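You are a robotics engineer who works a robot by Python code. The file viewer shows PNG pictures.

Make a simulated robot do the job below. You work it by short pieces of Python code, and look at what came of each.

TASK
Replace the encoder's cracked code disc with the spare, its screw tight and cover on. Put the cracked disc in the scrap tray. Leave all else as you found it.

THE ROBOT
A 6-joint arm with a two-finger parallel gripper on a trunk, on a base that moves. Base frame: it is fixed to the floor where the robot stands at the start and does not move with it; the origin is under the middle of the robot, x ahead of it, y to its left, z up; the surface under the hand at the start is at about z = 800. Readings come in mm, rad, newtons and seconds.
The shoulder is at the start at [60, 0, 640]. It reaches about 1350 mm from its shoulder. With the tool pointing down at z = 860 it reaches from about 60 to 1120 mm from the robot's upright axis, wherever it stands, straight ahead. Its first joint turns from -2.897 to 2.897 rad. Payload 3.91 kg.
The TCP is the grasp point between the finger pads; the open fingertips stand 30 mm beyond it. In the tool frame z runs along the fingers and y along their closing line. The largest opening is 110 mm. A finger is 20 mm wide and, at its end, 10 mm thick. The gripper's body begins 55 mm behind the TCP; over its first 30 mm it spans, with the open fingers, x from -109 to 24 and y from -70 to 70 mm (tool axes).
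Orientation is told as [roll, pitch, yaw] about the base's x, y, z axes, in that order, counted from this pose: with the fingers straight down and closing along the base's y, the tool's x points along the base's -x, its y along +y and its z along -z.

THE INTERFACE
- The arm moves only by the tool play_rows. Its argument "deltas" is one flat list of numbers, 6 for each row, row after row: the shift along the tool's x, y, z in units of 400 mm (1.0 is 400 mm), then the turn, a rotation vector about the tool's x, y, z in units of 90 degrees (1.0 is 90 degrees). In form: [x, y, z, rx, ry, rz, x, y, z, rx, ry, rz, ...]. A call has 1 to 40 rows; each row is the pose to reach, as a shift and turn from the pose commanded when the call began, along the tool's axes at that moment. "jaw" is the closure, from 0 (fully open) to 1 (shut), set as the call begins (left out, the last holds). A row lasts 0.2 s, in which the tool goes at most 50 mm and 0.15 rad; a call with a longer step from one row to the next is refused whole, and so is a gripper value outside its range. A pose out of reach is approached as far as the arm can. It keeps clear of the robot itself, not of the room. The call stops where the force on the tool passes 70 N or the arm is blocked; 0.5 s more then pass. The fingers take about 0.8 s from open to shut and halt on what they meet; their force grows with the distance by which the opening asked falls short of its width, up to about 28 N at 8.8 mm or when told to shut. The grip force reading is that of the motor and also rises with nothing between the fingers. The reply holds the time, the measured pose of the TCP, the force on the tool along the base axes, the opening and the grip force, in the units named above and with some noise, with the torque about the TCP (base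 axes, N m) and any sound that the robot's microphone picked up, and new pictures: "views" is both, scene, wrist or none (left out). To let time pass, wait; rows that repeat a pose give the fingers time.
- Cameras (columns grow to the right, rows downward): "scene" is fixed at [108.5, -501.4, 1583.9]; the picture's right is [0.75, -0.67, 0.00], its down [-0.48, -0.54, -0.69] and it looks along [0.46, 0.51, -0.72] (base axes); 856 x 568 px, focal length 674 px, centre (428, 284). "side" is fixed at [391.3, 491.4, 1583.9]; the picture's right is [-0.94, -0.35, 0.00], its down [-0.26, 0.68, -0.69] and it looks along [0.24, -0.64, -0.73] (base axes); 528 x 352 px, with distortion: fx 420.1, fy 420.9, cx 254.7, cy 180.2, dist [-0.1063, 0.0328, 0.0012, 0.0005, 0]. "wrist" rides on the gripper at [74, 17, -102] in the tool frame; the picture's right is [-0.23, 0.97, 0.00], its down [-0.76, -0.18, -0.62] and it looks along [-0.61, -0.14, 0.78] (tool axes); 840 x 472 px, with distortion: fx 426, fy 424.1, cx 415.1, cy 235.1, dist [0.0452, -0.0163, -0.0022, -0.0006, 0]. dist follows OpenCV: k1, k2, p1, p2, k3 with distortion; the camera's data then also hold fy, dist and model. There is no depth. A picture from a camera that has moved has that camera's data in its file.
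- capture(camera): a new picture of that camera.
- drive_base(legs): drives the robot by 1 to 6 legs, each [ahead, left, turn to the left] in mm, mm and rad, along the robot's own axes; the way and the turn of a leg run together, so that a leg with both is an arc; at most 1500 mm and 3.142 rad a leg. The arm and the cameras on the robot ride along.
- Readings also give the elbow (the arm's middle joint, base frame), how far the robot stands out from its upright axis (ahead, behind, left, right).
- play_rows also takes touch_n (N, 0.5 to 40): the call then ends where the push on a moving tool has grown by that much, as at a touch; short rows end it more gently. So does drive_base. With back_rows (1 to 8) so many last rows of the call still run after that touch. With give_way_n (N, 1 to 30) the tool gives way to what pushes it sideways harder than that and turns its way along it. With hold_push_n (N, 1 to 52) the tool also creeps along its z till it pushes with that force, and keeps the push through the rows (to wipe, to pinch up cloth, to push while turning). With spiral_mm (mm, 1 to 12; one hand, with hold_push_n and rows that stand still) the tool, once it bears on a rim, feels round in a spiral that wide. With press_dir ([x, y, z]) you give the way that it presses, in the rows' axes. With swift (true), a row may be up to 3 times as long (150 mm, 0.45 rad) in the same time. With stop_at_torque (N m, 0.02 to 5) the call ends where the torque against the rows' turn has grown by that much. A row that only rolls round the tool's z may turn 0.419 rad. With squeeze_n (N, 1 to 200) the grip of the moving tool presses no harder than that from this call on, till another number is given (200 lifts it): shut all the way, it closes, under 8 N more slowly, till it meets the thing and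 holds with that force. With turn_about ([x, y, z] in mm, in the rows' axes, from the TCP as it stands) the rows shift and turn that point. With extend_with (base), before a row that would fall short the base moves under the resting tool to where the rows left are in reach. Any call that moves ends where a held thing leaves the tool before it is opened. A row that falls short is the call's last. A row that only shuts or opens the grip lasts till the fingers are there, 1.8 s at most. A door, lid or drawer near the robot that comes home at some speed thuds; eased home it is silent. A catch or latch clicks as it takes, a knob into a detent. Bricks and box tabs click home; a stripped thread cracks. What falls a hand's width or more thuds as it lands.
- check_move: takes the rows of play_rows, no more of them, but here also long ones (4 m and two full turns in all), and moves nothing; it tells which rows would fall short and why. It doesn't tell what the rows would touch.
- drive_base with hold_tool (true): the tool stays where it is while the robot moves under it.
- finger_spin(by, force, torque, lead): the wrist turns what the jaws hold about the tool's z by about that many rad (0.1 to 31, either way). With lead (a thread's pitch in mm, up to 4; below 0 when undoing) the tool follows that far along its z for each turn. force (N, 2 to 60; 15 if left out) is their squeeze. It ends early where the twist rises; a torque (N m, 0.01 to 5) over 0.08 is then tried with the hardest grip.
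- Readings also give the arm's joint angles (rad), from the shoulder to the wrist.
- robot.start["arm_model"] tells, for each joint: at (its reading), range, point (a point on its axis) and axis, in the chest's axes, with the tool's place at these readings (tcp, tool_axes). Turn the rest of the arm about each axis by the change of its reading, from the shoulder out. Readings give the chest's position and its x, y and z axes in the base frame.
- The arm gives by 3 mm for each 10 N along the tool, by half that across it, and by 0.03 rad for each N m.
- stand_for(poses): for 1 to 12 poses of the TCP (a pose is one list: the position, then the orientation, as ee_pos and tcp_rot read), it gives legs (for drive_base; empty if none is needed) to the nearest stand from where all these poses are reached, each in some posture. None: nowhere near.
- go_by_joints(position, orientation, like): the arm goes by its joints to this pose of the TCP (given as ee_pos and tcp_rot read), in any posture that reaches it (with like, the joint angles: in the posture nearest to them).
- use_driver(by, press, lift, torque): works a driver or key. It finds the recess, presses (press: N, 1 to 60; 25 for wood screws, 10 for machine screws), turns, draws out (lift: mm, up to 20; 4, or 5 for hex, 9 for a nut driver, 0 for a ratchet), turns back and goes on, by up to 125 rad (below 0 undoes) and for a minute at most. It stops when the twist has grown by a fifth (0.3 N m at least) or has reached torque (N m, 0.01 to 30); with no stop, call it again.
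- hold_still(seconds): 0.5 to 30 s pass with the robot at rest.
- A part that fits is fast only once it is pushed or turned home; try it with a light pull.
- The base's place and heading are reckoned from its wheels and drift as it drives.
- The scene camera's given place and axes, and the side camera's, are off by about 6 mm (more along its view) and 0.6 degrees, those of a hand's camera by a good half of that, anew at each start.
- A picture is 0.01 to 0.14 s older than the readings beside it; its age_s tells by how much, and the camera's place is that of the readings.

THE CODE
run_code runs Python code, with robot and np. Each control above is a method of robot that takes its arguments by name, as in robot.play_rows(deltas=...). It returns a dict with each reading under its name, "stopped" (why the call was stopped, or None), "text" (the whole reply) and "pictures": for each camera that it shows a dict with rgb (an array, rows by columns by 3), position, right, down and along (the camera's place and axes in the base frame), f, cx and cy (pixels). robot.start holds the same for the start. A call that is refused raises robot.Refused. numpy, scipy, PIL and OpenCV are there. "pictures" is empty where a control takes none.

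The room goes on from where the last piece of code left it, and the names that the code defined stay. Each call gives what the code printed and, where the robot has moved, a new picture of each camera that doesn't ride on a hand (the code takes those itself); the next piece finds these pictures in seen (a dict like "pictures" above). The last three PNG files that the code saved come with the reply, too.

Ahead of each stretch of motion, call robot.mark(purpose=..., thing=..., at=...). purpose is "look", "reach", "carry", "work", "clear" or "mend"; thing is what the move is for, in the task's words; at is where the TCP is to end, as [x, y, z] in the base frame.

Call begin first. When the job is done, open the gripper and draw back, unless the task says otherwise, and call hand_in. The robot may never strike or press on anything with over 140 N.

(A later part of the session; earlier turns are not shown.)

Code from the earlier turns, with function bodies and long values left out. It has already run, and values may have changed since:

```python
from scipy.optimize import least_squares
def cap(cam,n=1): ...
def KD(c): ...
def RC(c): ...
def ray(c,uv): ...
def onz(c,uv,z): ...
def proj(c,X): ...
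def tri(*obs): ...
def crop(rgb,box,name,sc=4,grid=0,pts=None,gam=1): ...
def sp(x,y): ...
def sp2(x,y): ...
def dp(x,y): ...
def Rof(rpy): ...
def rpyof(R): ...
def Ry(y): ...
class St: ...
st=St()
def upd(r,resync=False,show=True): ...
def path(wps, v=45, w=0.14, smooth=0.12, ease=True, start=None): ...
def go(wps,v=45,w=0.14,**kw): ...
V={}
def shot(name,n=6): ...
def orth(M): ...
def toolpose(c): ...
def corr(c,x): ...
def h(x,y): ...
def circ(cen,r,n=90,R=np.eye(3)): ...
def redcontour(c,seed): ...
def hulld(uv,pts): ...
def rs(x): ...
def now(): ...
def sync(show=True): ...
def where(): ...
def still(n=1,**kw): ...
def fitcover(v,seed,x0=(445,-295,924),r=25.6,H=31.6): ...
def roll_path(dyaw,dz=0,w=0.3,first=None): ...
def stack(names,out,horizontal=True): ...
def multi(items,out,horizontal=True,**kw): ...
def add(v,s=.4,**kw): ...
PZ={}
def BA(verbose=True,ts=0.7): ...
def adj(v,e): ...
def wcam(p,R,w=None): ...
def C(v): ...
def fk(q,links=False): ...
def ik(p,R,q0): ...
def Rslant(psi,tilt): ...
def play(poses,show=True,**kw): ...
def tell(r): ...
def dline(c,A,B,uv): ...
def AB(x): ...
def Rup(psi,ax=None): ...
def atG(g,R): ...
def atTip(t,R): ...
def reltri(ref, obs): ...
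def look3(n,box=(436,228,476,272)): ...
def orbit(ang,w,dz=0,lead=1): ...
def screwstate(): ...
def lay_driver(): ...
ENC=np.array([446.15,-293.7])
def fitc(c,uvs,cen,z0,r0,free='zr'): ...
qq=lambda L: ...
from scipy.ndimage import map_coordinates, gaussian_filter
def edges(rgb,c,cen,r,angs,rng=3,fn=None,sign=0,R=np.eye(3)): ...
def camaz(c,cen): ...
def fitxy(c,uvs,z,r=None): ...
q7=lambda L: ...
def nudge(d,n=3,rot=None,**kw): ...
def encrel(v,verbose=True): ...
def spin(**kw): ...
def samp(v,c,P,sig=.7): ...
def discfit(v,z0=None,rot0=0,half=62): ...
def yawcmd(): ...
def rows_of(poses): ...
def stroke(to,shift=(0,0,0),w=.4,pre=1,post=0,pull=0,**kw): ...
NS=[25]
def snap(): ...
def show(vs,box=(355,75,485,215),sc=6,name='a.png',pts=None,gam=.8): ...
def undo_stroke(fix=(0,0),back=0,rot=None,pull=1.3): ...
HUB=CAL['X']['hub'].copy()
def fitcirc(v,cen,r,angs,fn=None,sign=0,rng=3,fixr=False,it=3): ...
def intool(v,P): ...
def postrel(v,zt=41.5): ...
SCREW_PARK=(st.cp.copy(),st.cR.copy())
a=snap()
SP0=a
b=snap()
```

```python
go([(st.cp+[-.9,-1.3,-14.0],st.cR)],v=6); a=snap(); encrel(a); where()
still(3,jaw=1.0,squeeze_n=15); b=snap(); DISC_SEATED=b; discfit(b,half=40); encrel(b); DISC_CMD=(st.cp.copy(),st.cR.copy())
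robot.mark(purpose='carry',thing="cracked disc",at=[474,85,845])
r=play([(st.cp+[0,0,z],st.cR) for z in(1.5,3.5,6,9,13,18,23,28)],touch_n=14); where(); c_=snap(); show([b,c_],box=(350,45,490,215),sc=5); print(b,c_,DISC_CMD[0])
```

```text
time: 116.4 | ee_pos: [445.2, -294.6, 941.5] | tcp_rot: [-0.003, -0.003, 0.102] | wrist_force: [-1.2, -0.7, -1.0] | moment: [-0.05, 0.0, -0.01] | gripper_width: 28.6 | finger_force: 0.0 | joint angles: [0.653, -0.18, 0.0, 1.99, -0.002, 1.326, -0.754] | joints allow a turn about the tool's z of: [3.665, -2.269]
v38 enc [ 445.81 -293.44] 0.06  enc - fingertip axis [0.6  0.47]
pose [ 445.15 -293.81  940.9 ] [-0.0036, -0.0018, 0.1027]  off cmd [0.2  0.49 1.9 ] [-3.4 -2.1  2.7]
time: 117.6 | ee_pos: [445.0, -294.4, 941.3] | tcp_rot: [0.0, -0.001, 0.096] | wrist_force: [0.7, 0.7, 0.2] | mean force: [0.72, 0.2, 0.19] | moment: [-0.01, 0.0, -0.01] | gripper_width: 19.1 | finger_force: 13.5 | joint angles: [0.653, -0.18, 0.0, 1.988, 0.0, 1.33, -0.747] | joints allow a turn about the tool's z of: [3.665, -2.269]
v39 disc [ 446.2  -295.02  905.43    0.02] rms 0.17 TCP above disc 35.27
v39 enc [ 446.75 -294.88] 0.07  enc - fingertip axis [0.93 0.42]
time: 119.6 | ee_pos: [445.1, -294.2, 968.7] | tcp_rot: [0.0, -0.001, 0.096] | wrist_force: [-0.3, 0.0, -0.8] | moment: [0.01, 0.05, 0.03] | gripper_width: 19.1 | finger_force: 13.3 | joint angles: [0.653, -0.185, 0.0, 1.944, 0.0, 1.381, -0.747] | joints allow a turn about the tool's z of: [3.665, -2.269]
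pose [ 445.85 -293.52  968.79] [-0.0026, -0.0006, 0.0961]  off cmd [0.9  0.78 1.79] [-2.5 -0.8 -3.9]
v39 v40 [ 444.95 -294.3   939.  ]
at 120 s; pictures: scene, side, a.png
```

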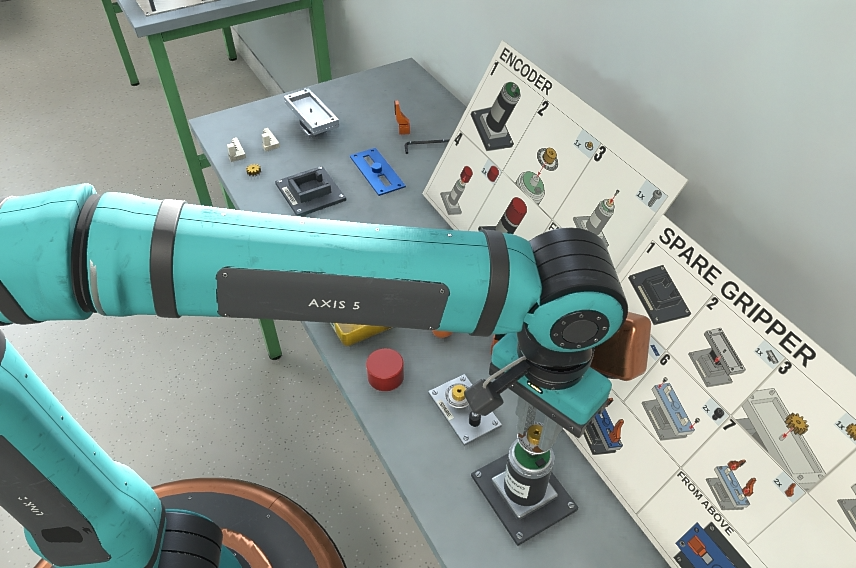

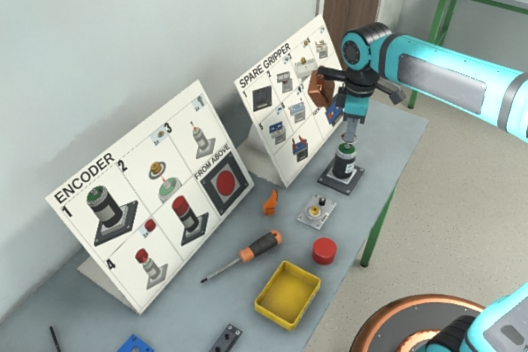

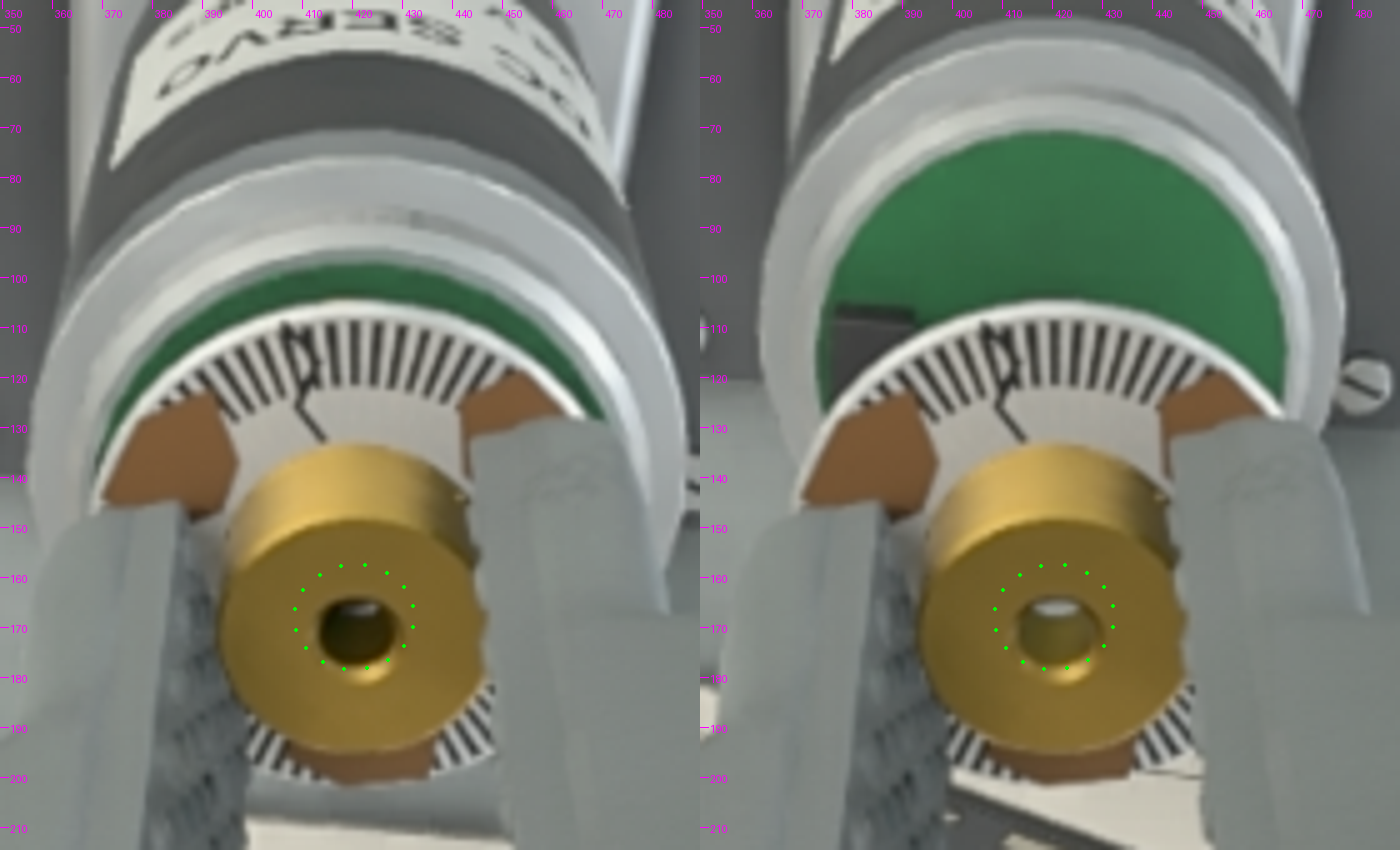

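```python
TR=np.array([474.,84.])
go([([452,-210,965],Ry(.1)),([472,70,900],Ry(0)),([*TR,848],Ry(0))]); where()
r=play([(st.cp-[0,0,z],st.cR) for z in(3,6,8,9.5,11,12.5,14,15.5)],touch_n=2); where(); shot('v41'); NS[0]=41
V['S41']=cap('scene',12); V['D41']=cap('side',12)
multi([(V['S41']['rgb'],(503,425,560,482),14),(V['S41']['rgb'],(438,375,495,432),14)],'b.png',grid=10)
```

```text
time: 122.5 | ee_pos: [475.2, 83.5, 847.4] | tcp_rot: [-0.002, 0.0, -0.004] | wrist_force: [0.4, 0.4, -0.3] | moment: [-0.02, -0.02, -0.02] | gripper_width: 19.1 | finger_force: 13.3 | joint angles: [-0.201, -0.246, 0.0, 2.22, -0.002, 1.168, 0.204] | joints allow a turn about the tool's z of: [2.793, -3.142]
pose [476.25  83.5  847.67] [-0.0023, 0.0022, -0.0038]  off cmd [ 2.25 -0.5  -0.33] [-2.3  2.2 -3.8]
time: 124.2 | ee_pos: [476.1, 84.5, 838.9] | tcp_rot: [-0.002, 0.0, -0.004] | wrist_force: [-0.3, 0.5, -0.5] | moment: [-0.01, -0.01, -0.01] | gripper_width: 19.1 | finger_force: 13.3 | joint angles: [-0.202, -0.241, 0.0, 2.232, -0.003, 1.15, 0.206] | joints allow a turn about the tool's z of: [2.793, -3.142] | stopped in row 6: the force on the tool changed by as much as was asked; the commanded pose now lies on the row's line, as far along as the tool got
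pose [475.35  84.2  839.66] [-0.0023, -0.0016, -0.0037]  off cmd [ 1.35  0.2  -0.34] [-2.4 -1.6 -3.7]
at 124 s; pictures: scene, side, v41.png, b.png
```

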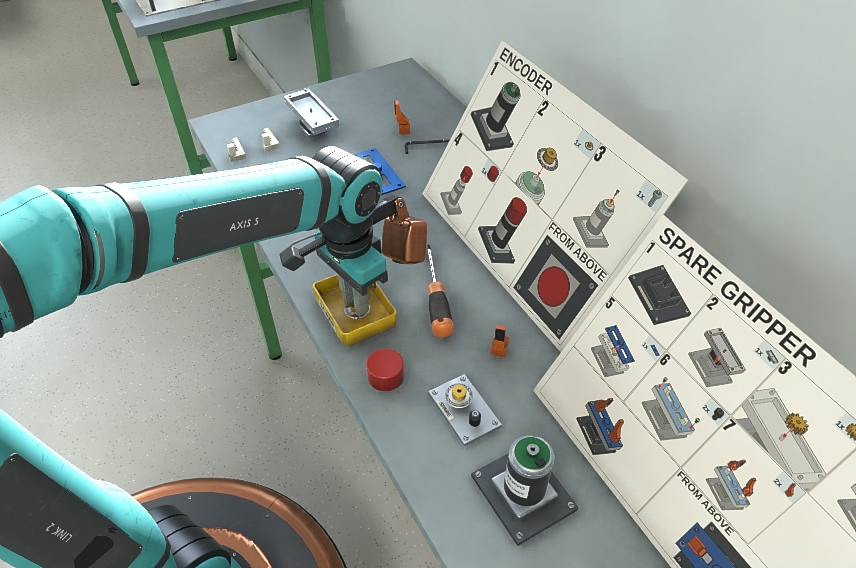

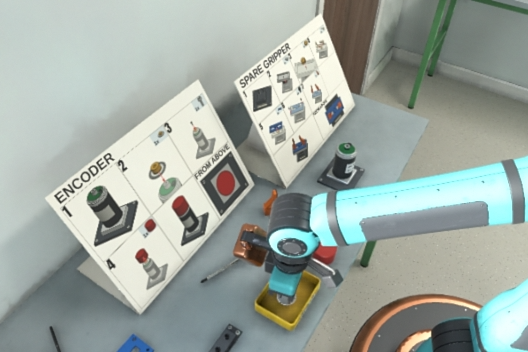

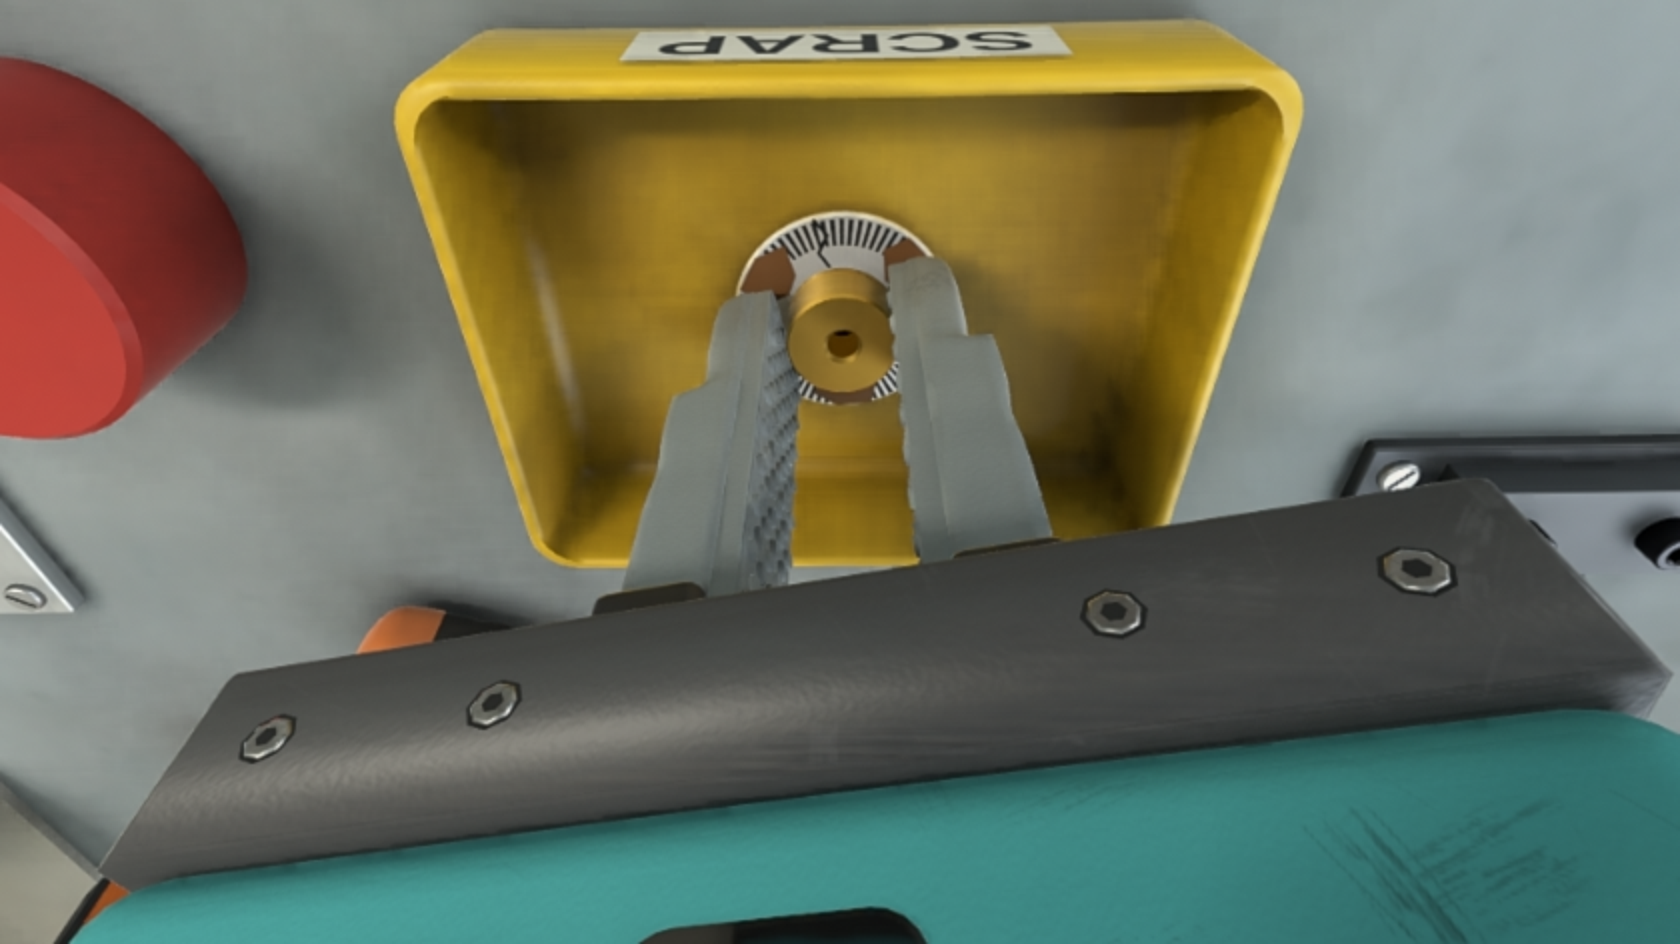

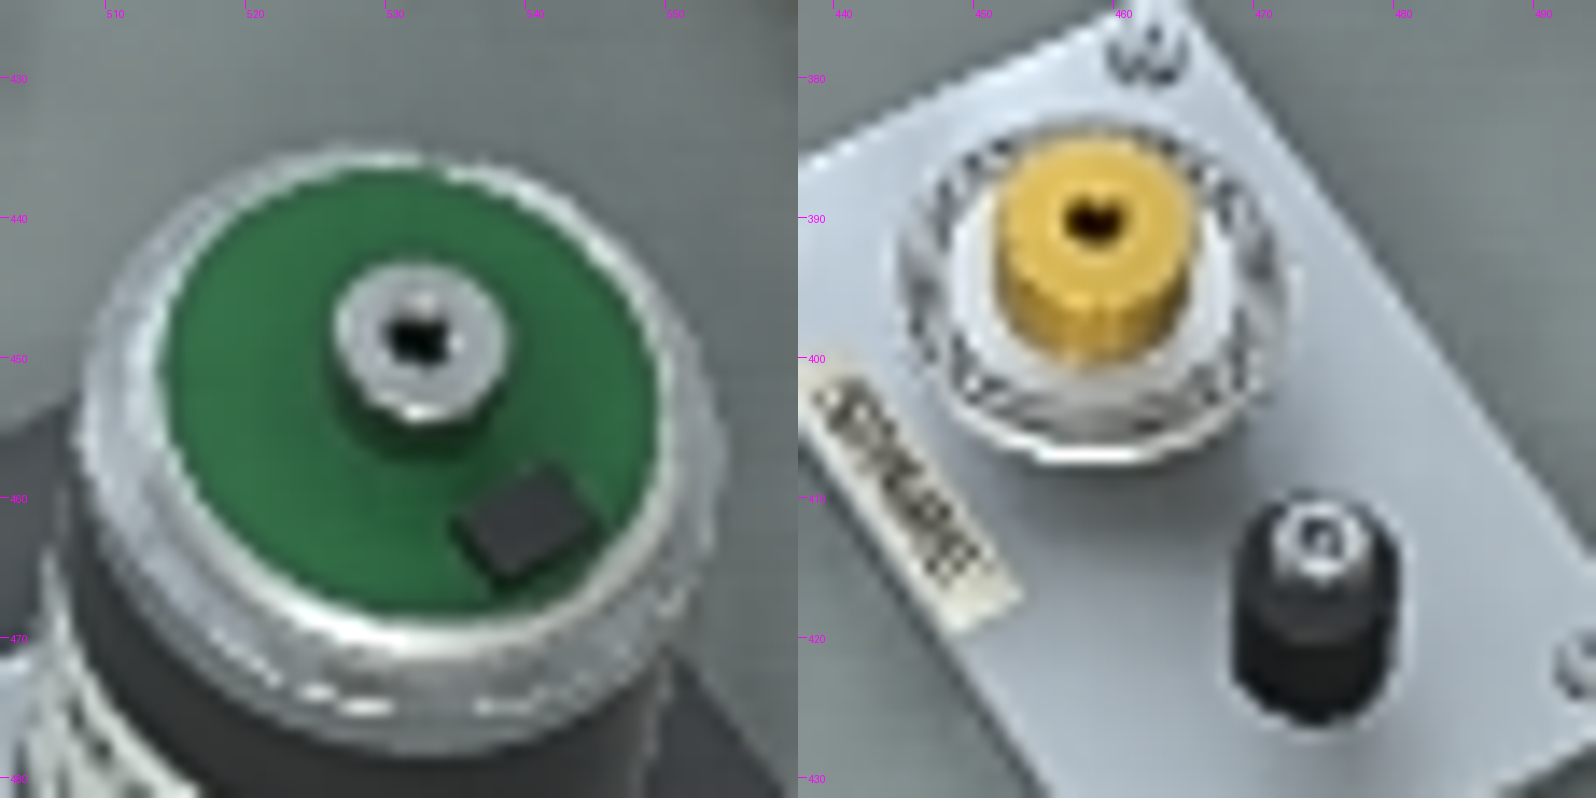

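```python
robot.mark(purpose='clear',thing="cracked disc",at=[float(x) for x in st.cp+[0,0,45]])
still(1,jaw=1-29/110)
robot.mark(purpose='reach',thing="spare disc",at=[HUB[0],HUB[1],848.5])
go([(st.cp+[0,0,50],st.cR),([HUB[0]-1,HUB[1]+10,892],Ry(.1)),([HUB[0]-1,HUB[1]+.5,862],Ry(.1))],v=40); where(); a=snap(); show([a]); print(a)
```

```text
time: 124.7 | ee_pos: [476.4, 84.1, 838.9] | tcp_rot: [-0.003, 0.002, -0.004] | wrist_force: [-0.4, 0.7, -0.2] | mean force: [0.01, -0.21, 0.02] | moment: [-0.01, 0.0, 0.01] | gripper_width: 28.9 | finger_force: 0.1 | joint angles: [-0.201, -0.241, 0.0, 2.231, -0.003, 1.152, 0.204] | joints allow a turn about the tool's z of: [2.793, -3.142]
time: 127.2 | ee_pos: [477.6, -144.2, 861.8] | tcp_rot: [0.0, 0.0, 0.098] | wrist_force: [-0.7, 0.0, 0.6] | moment: [0.02, 0.01, 0.01] | gripper_width: 28.9 | finger_force: 0.1 | joint angles: [0.332, -0.222, 0.0, 2.173, 0.002, 1.189, -0.428] | joints allow a turn about the tool's z of: [3.316, -2.443]
pose [ 478.51 -143.78  861.52] [0.001, -0.0005, 0.0959]  off cmd [ 0.67 -1.41 -0.48] [ 1.  -0.4 -4.1]
v42
at 127 s; pictures: scene, side, a.png
```

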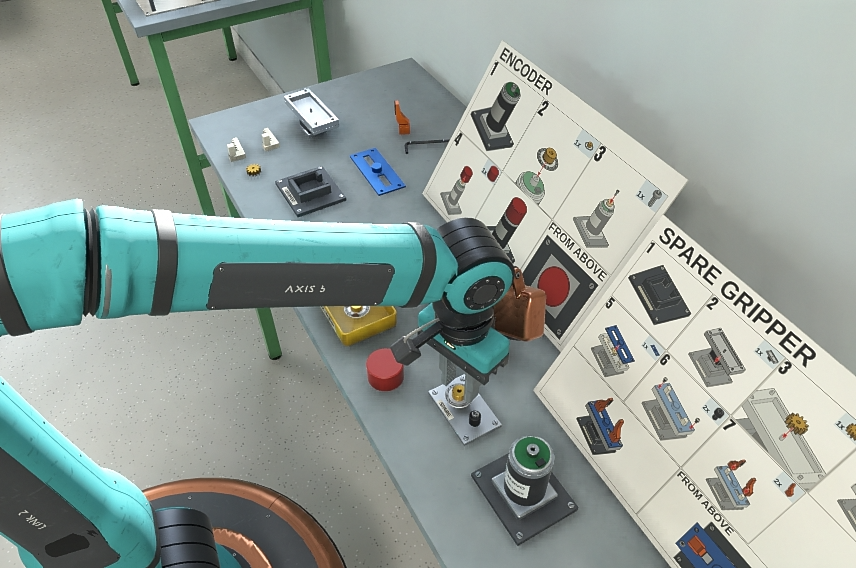

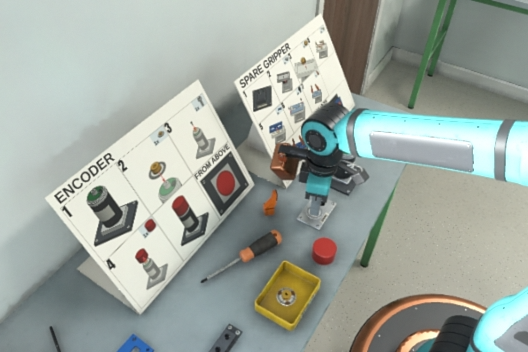

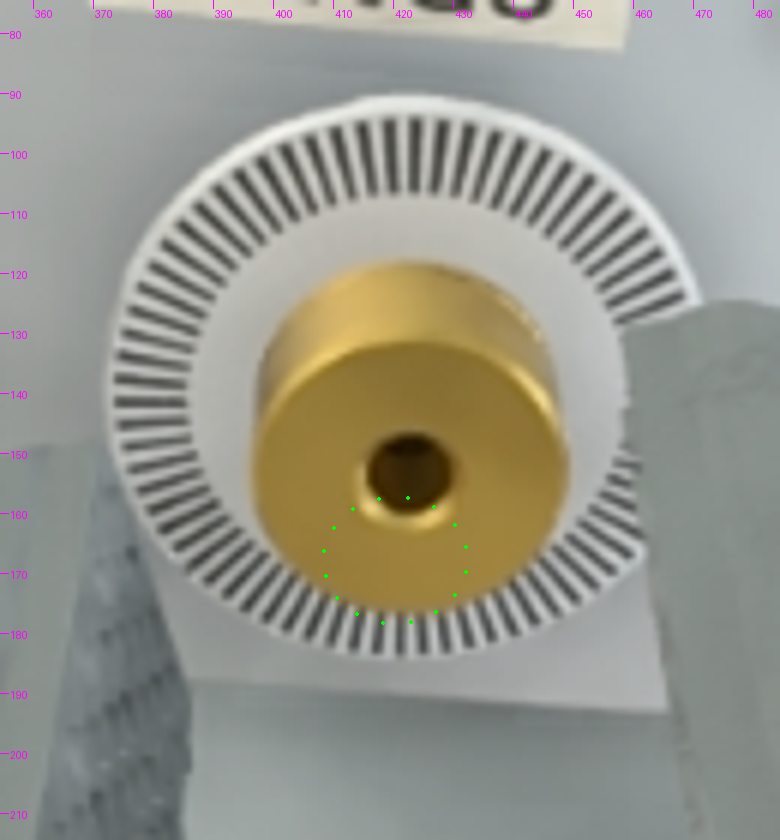

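```python
from scipy.special import erf
c=C('v42'); g=onz(c,(422.6,152.8),823.3)
an=np.linspace(0,2*np.pi,1440,endpoint=False); I,_=samp('v42',c,np.array([g[0],g[1],813.5])+np.c_[16.5*np.cos(an),16.5*np.sin(an),0*an]); Fq=np.abs(np.fft.rfft(I)); NSTR=int(np.argmax(Fq[30:])+30); print(NSTR)
def stripefit(v,g,angs=(-60,60),verbose=True):
    c=C(v); A=np.concatenate([np.deg2rad(np.arange(a,b,.6)) for a,b in zip(angs[::2],angs[1::2])])+camaz(c,g); r_,a_=np.meshgrid(np.arange(12.6,19.3,.2),A)
    G_=gaussian_filter(V[v]['rgb'].astype(float).mean(2),.7)
    env=(erf((r_-14.1)/.5)-erf((r_-18.9)/.5))/2
    def f(x):
        u=proj(c,x[:3]+np.c_[(r_*np.cos(a_+x[3])).ravel(),(r_*np.sin(a_+x[3])).ravel(),0*r_.ravel()]); I=map_coordinates(G_,(u[:,1],u[:,0]),order=1); I=(I-I.mean())/I.std()
        B=np.c_[np.ones(I.size),env.ravel(),(env*np.cos(NSTR*a_)).ravel()]; return I-B@np.linalg.lstsq(B,I,rcond=None)[0]
    s=min((least_squares(f,[g[0]+dx,g[1],g[2],ph],x_scale=[1,1,1,.05],loss='soft_l1',f_scale=.3) for ph in(0,.015,.03) for dx in(-.6,.6)),key=lambda s:s.cost)
    if verbose: print(v,'disc',s.x[:3].round(2),round(np.median(np.abs(s.fun)),2),'in tool',intool(v,s.x[:3]).round(2))
    return s.x[:3]
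d42=stripefit('v42',[g[0],g[1],813.5],(-68,240)); stripefit('v42',[g[0],g[1],813.5]); 
print(intool('v39',[446.2,-295.02,905.43]),intool('v37',[446.42,-294.19,903.85]))
stripefit('v39',[446.2,-295,905.4],(-22,5,25,32))
stripefit('v37',[446.4,-294.2,903.9],(-22,5,25,32,75,125,145,155))
for v in('v37','v39','v42'):
    p,R=adj(v,np.zeros(6)); zt={'v37':48.38,'v39':35.27,'v42':intool('v42',d42)[2]}[v]-10
    u={'v37':(415.5,148.5),'v39':(421,170.7),'v42':(422.6,152.8)}[v]
    o=fitcirc(v,onz(C(v),u,p[2]-zt),2.7,np.arange(0,360,15),sign=1); print(v,intool(v,o[0]),o[1])
```

```text
70
v42 disc [ 478.82 -143.1   813.16] 0.5 in tool [-0.35  0.6  48.36]
v42 disc [ 480.41 -142.98  809.93] 0.17 in tool [-1.95  0.56 51.6 ]
[-0.41   0.253 35.268] [ 1.715 -1.15  48.382]
v39 disc [ 448.23 -295.43  901.26] 0.13 in tool [-2.39 -0.34 39.44]
v37 disc [ 447.97 -295.12  900.41] 0.33 in tool [ 0.28 -2.21 51.83]
v37 [ 1.976 -1.242 38.381] 2.7200588229831713
v39 [-0.016  0.192 25.27 ] 2.8108349730594444
v42 [-0.428  0.926 38.363] 2.7085555565881543
at 127 s; pictures: none, as the robot has not moved
```

```python
NSTR=72
d42=stripefit('v42',[g[0],g[1],813.5],(-68,240)); stripefit('v42',[g[0],g[1],813.5]); 
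stripefit('v39',[446.2,-295,905.4],(-22,5,25,32))
stripefit('v37',[446.4,-294.2,903.9],(-22,5,25,32,75,125,145,155))
```

```text
v42 disc [ 478.34 -142.75  815.11] 0.39 in tool [ 0.09  0.99 46.42]
v42 disc [ 479.02 -142.83  813.76] 0.18 in tool [-0.58  0.84 47.76]
v39 disc [ 446.74 -295.22  904.89] 0.15 in tool [-0.93  0.   35.81]
v37 disc [ 446.75 -294.48  903.69] 0.33 in tool [ 1.41 -1.48 48.55]
at 127 s; pictures: none, as the robot has not moved
```

```python
go([(st.cp+[.1,.6,-12.8],st.cR)],v=6); a=snap(); d=stripefit(a,[478.8,-142.8,813.8],(-45,35))
still(3,jaw=1.0,squeeze_n=15); b=snap(); d=stripefit(b,[478.8,-142.8,813.8],(-45,35))
robot.mark(purpose='carry',thing="spare disc",at=[*ENC,940])
r=play([(st.cp+[0,0,z],st.cR) for z in(1.5,3.5,6,9,13,18)],touch_n=14)
if not r['stopped']:
    top=DISC_CMD[0]+[.3,0,0]
    go([(st.cp+[0,0,85],st.cR),([455,-250,975],Ry(.1)),(top+[0,1,30],Ry(.1)),(top+[0,0,18],Ry(.1))],v=36); where()
c_=snap(); show([b,c_],box=(350,45,490,215),sc=5); encrel(c_); print(b,c_)
```

```text
time: 128.6 | ee_pos: [477.8, -142.6, 847.4] | tcp_rot: [0.0, 0.0, 0.098] | wrist_force: [-0.1, 0.2, -0.7] | moment: [0.0, -0.01, -0.03] | gripper_width: 28.9 | finger_force: 0.1 | joint angles: [0.33, -0.215, 0.0, 2.194, 0.0, 1.161, -0.426] | joints allow a turn about the tool's z of: [3.316, -2.443]
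v43 disc [ 479.7  -142.93  813.07] 0.21 in tool [-0.99 -0.   33.95]
time: 129.7 | ee_pos: [477.7, -142.4, 847.3] | tcp_rot: [-0.005, -0.002, 0.096] | wrist_force: [-1.0, -0.5, 1.1] | mean force: [-0.68, 0.06, 0.11] | moment: [-0.02, 0.0, 0.01] | gripper_width: 19.1 | finger_force: 13.7 | joint angles: [0.326, -0.216, 0.0, 2.196, -0.003, 1.157, -0.422] | joints allow a turn about the tool's z of: [3.316, -2.443]
v44 disc [ 479.13 -143.28  814.27] 0.22 in tool [-1.37  0.03 33.74]
time: 131.4 | ee_pos: [479.6, -142.9, 867.7] | tcp_rot: [-0.005, -0.004, 0.096] | wrist_force: [-0.5, 0.7, -0.1] | moment: [-0.02, 0.02, 0.01] | gripper_width: 19.1 | finger_force: 13.3 | joint angles: [0.328, -0.227, 0.0, 2.166, -0.003, 1.196, -0.424] | joints allow a turn about the tool's z of: [3.316, -2.443]
time: 133.6 | ee_pos: [446.4, -295.9, 956.8] | tcp_rot: [-0.003, -0.004, 0.096] | wrist_force: [0.5, -1.1, 0.0] | moment: [0.03, 0.01, 0.0] | gripper_width: 19.1 | finger_force: 13.8 | joint angles: [0.654, -0.183, 0.0, 1.962, 0.0, 1.354, -0.75] | joints allow a turn about the tool's z of: [3.665, -2.269]
pose [ 445.38 -294.79  956.64] [-0.0044, -0.0036, 0.0972]  off cmd [ 0.13 -0.49 -0.36] [-4.  -4.  -2.8]
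v45 enc [ 445.92 -293.25] 0.16  enc - fingertip axis [0.42 1.66]
v44 v45
at 134 s; pictures: scene, side, a.png
```

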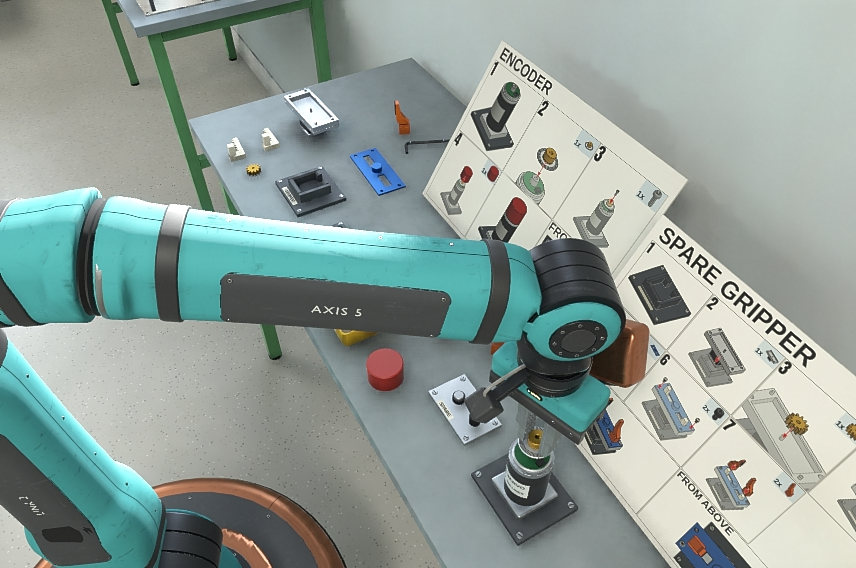

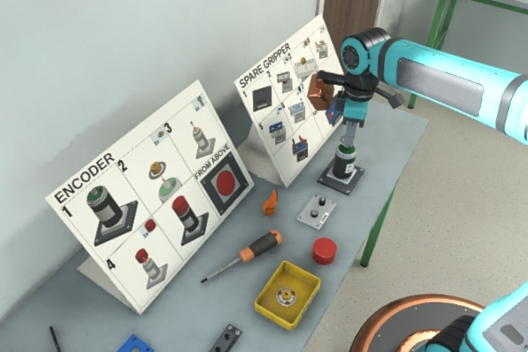

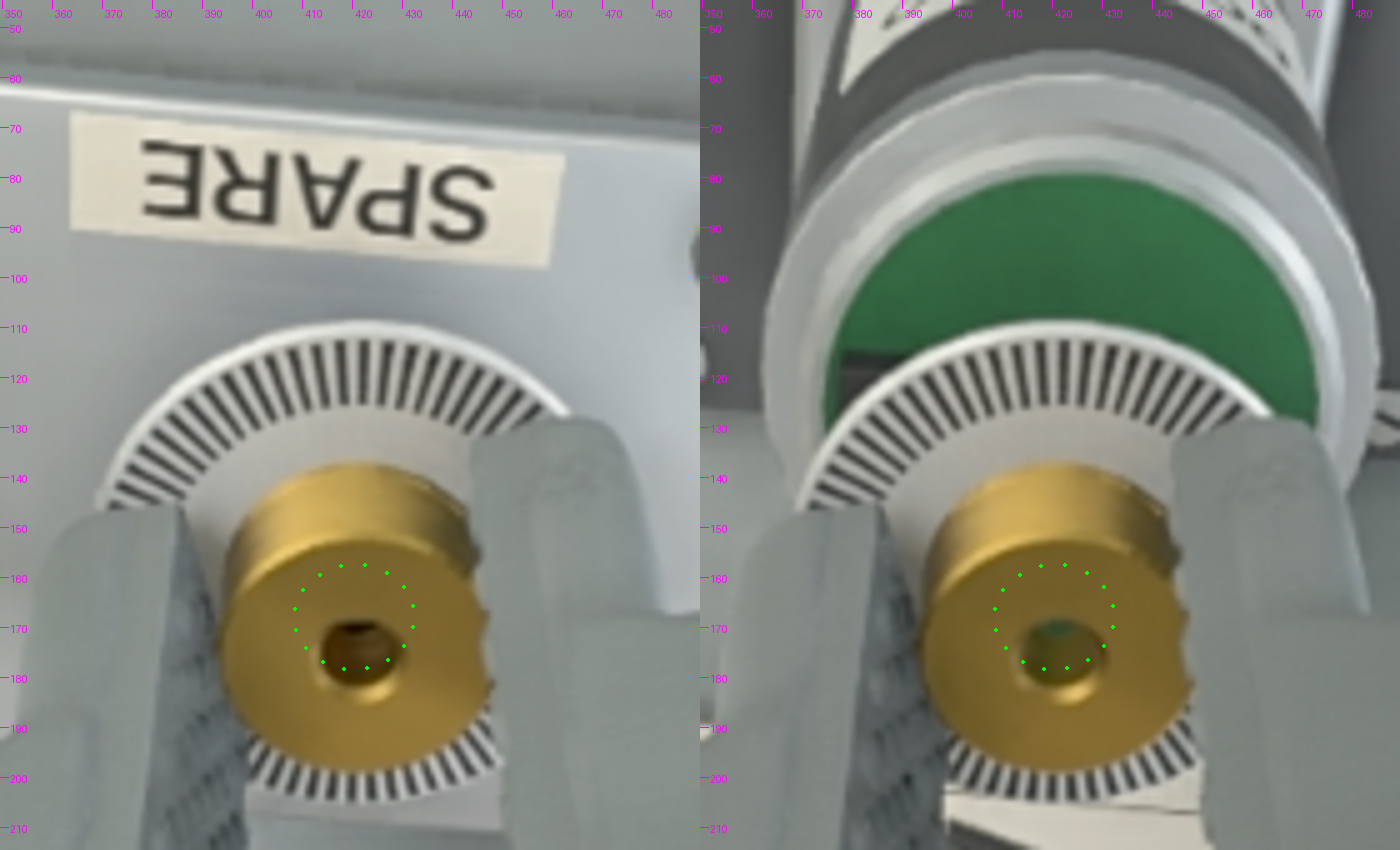

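```python
green=lambda a:a[...,0]
def pcb(v,z=898.5,r=None,angs=np.r_[-62:63:3],verbose=True):
    p,R=adj(v,PZ.get(v,np.zeros(6))); e0=encrel(v,False)+(p+R[:,2]*30)[:2]
    o=fitcirc(v,[*e0,z],r or 20,angs,fn=green,sign=1,fixr=r is not None,rng=3)
    if verbose: print(v,'pcb',o[0].round(2),round(o[1],2),round(o[2],3),'tool',intool(v,o[0]).round(2))
    return o
full=np.r_[-100:63:3]
for v in('v40','v45'): o=pcb(v,angs=full)
o=pcb('v40',angs=np.r_[-100:103:3]); o2=pcb('v45',angs=np.r_[-90:93:3])
for v in('v37','v39','v40','v45','v23','v24','v29'): pcb(v,r=o[1],angs=np.r_[-50:51:3])
show(['v45'],box=(350,45,490,215),sc=6,pts=o2[3])
```

```text
v40 pcb [ 446.48 -293.69  898.5 ] 20.16 0.04 tool [-0.58 -0.05 70.29]
v45 pcb [ 445.52 -293.45  898.5 ] 20.1 0.037 tool [-0.06  1.57 58.14]
v40 pcb [ 446.53 -293.72  898.5 ] 20.2 0.038 tool [-0.62 -0.07 70.29]
v45 pcb [ 445.48 -293.45  898.5 ] 20.07 0.037 tool [-0.02  1.58 58.14]
v37 pcb [ 446.21 -294.47  898.5 ] 20.2 0.034 tool [ 1.97 -1.39 53.73]
v39 pcb [ 446.48 -295.06  898.5 ] 20.2 0.04 tool [-0.69  0.19 42.2 ]
v40 pcb [ 446.51 -293.71  898.5 ] 20.2 0.038 tool [-0.6  -0.07 70.29]
v45 pcb [ 445.61 -293.47  898.5 ] 20.2 0.035 tool [-0.15  1.54 58.14]
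v23 pcb [ 445.59 -294.67  898.5 ] 20.2 0.039 tool [ 0.82  0.14 48.94]
v24 pcb [ 445.72 -293.13  898.5 ] 20.2 0.036 tool [ 0.33  0.03 50.5 ]
v29 pcb [ 446.12 -293.49  898.5 ] 20.2 0.039 tool [ 0.33  0.13 48.54]
at 134 s; pictures: a.png
```

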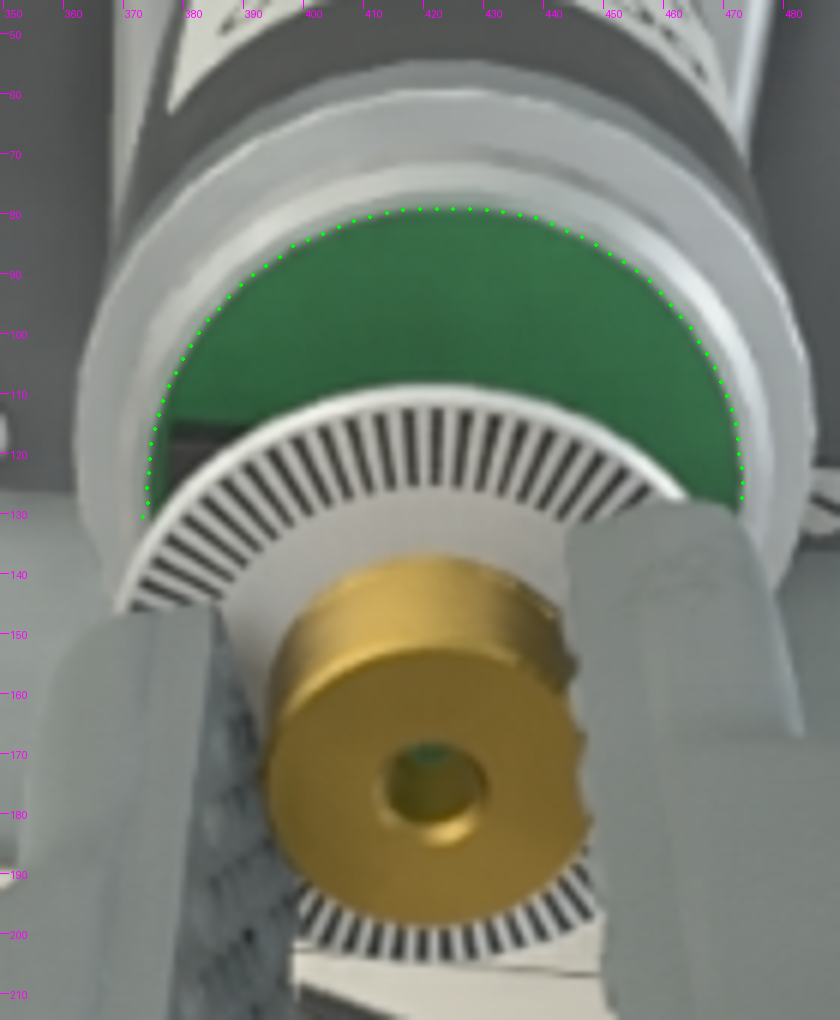

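```python
go([(st.cp+[-.6,1.0,-11.3],st.cR)],v=6); where(); a=snap(); o=pcb(a,r=20.2,angs=np.r_[-62:63:3]); o=pcb(a,angs=np.r_[-75:70:3]); show([a],box=(350,45,490,215),sc=5,pts=o[3])
```

```text
time: 134.5 | ee_pos: [445.4, -292.2, 946.3] | tcp_rot: [-0.005, -0.004, 0.096] | wrist_force: [0.4, 0.2, -0.1] | moment: [0.0, -0.02, -0.01] | gripper_width: 19.1 | finger_force: 13.3 | joint angles: [0.651, -0.183, 0.0, 1.983, -0.002, 1.335, -0.747] | joints allow a turn about the tool's z of: [3.665, -2.269]
pose [ 445.55 -294.26  945.95] [-0.0051, -0.0021, 0.0975]  off cmd [ 0.9  -0.96  0.25] [-4.9 -2.6 -2.5]
v46 pcb [ 446.04 -295.07  898.5 ] 20.2 0.06 tool [-0.3  -0.61 47.45]
v46 pcb [ 445.66 -295.04  898.5 ] 19.88 0.034 tool [ 0.06 -0.54 47.45]
at 134 s; pictures: scene, side, a.png
```

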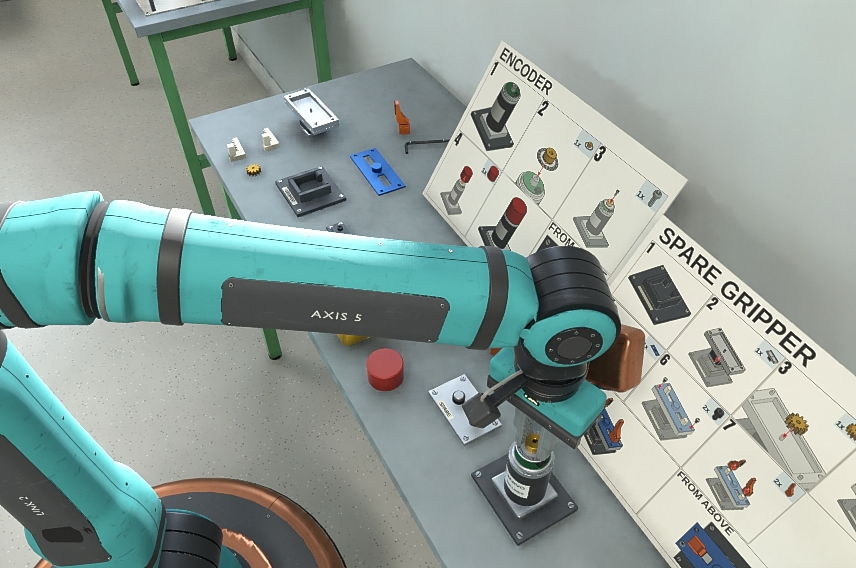

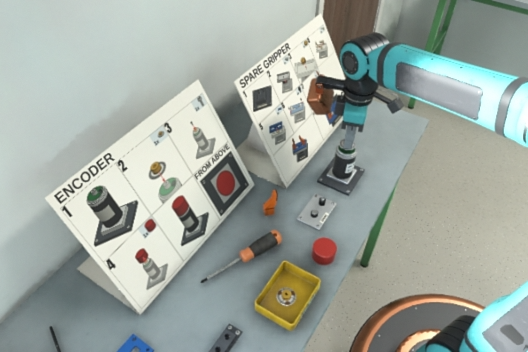

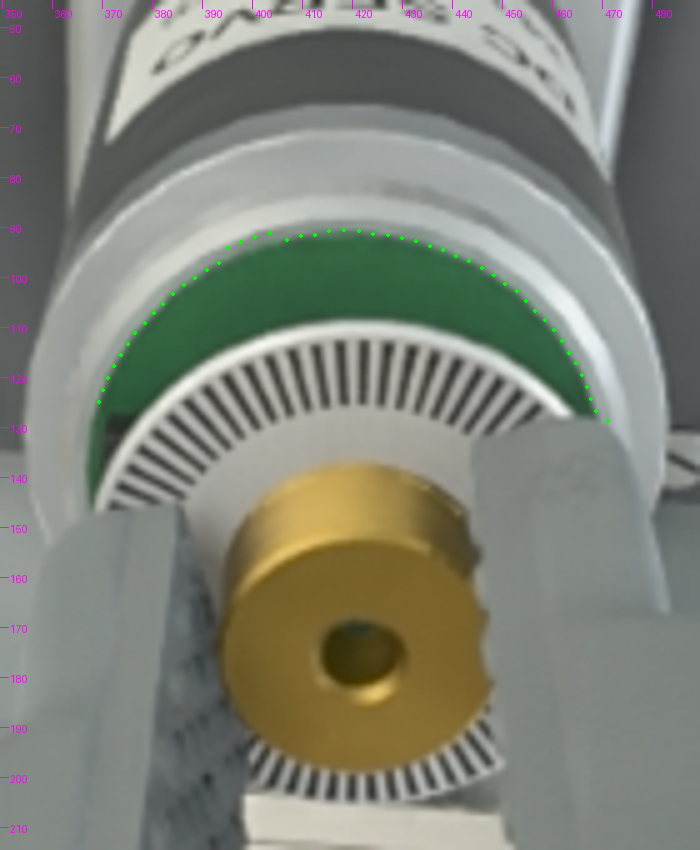

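```python
b=st.cp+[-.5,-.4,0]
r=play([(b-[0,0,z],st.cR) for z in(.5,1.5,2.5,3.5,4.5,5.5,6.5,7.5,8.5,9.5,10.5)],touch_n=5); where(); a=snap(); o=pcb(a,r=20.2,angs=np.r_[-45:46:3]); encrel(a); stripefit(a,[446,-294,905.4],(-45,35)); show(['v39',a],box=(350,45,490,215),sc=5)
```

```text
time: 137.1 | ee_pos: [444.5, -294.0, 937.9] | tcp_rot: [-0.005, -0.004, 0.096] | wrist_force: [-0.8, 0.0, 0.8] | moment: [0.02, -0.02, 0.0] | gripper_width: 19.1 | finger_force: 13.9 | joint angles: [0.653, -0.182, 0.0, 1.995, -0.002, 1.323, -0.75] | joints allow a turn about the tool's z of: [3.665, -2.269] | stopped in row 11: the force on the tool changed by as much as was asked; the commanded pose now lies on the row's line, as far along as the tool got
pose [ 444.5  -293.68  938.32] [-0.0045, -0.0019, 0.0964]  off cmd [0.35 0.02 0.27] [-4.2 -2.3 -3.6]
v47 pcb [ 444.96 -294.53  898.5 ] 20.2 0.146 tool [-0.3  -0.72 39.82]
v47 enc [ 445.96 -293.65] 0.05  enc - fingertip axis [1.38 0.15]
v47 disc [ 446.08 -293.68  904.41] 0.17 in tool [-1.51 -0.   33.91]
at 137 s; pictures: scene, side, a.png
```

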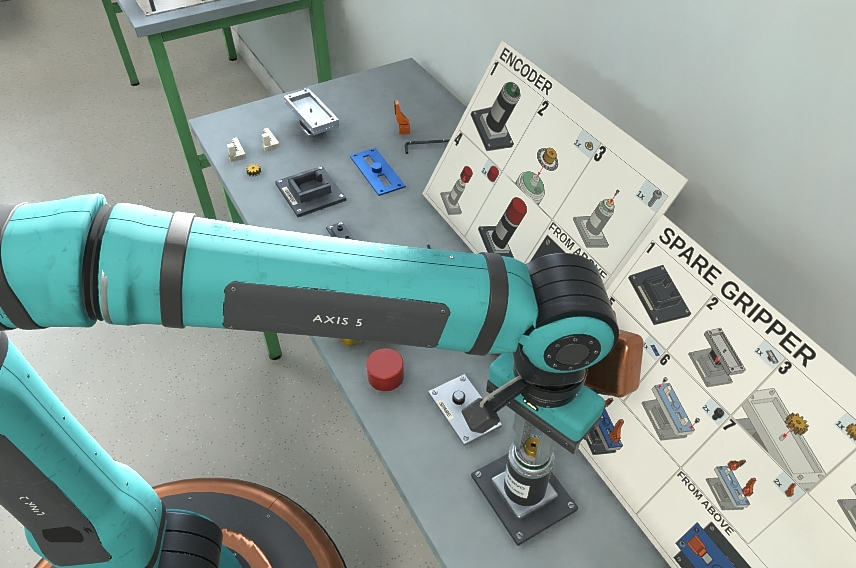

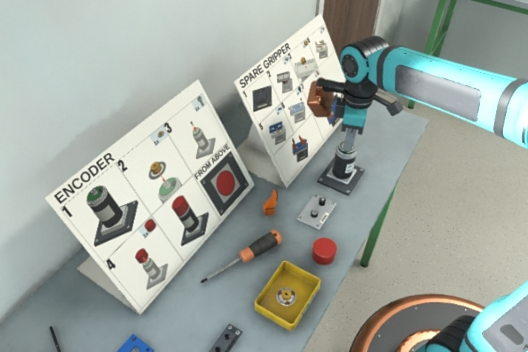

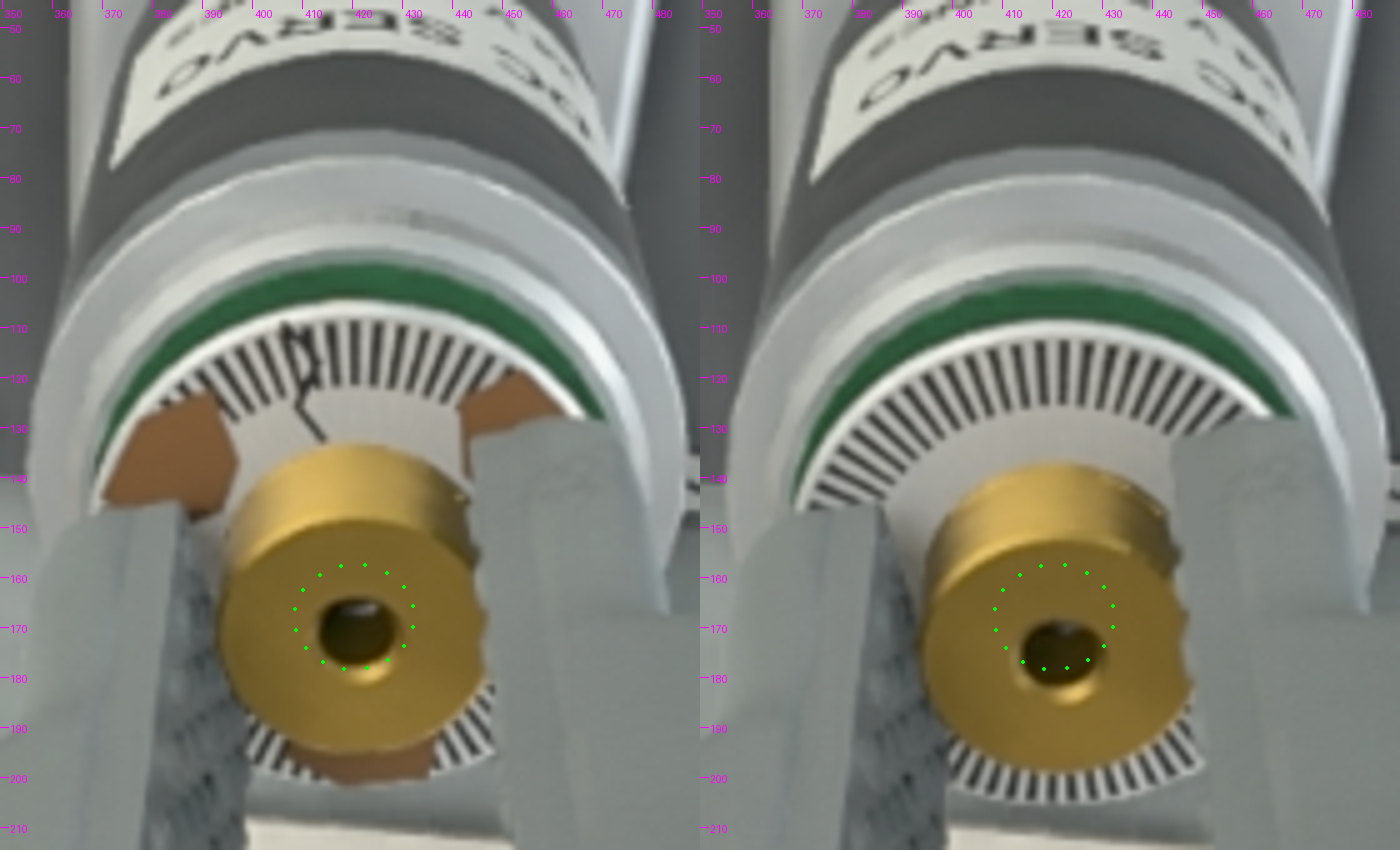

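```python
SEAT_CMD=(st.cp.copy(),st.cR.copy())
robot.mark(purpose='clear',thing="spare disc",at=[float(x) for x in st.cp+[0,0,30]])
still(1,jaw=1-28/110); a=snap()
robot.mark(purpose='reach',thing="screw",at=[float(x) for x in SCREW_PARK[0]])
P=SCREW_PARK[0]+[-.5,-.5,0]
go([(st.cp+[0,0,34],st.cR),([462,-215,962],Ry(.1)),(P+[0,0,60],Ry(.1)),(P+[0,0,10],Ry(.1))],v=36); where(); b=snap(); postrel(SP0,30); postrel(b,30); show([a,b]); print(a,b)
```

```text
time: 137.9 | ee_pos: [444.8, -294.0, 937.7] | tcp_rot: [-0.003, -0.002, 0.096] | wrist_force: [-0.8, 1.5, 0.5] | mean force: [0.0, -0.07, 0.5] | moment: [0.03, 0.0, 0.01] | gripper_width: 28.1 | finger_force: 0.0 | joint angles: [0.653, -0.182, 0.0, 1.993, -0.002, 1.323, -0.749] | joints allow a turn about the tool's z of: [3.665, -2.269]
time: 140.0 | ee_pos: [469.6, -182.1, 861.2] | tcp_rot: [-0.003, -0.002, 0.096] | wrist_force: [0.1, 0.8, -0.4] | moment: [-0.01, -0.03, -0.03] | gripper_width: 28.1 | finger_force: 0.1 | joint angles: [0.419, -0.213, 0.0, 2.166, -0.003, 1.183, -0.515] | joints allow a turn about the tool's z of: [3.491, -2.443]
pose [ 470.56 -182.61  861.95] [-0.0033, -0.0026, 0.0957]  off cmd [ 1.09 -0.67  2.05] [-3.1 -2.9 -4.3]
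v36 post foot [ 470.47 -183.03  802.3 ] 0.001 post - tip [ 0.09 -0.93]
v49 post foot [ 472.56 -182.44  802.3 ] 0.004 post - tip [1.92 0.26]
v48 v49
at 140 s; pictures: scene, side, a.png
```

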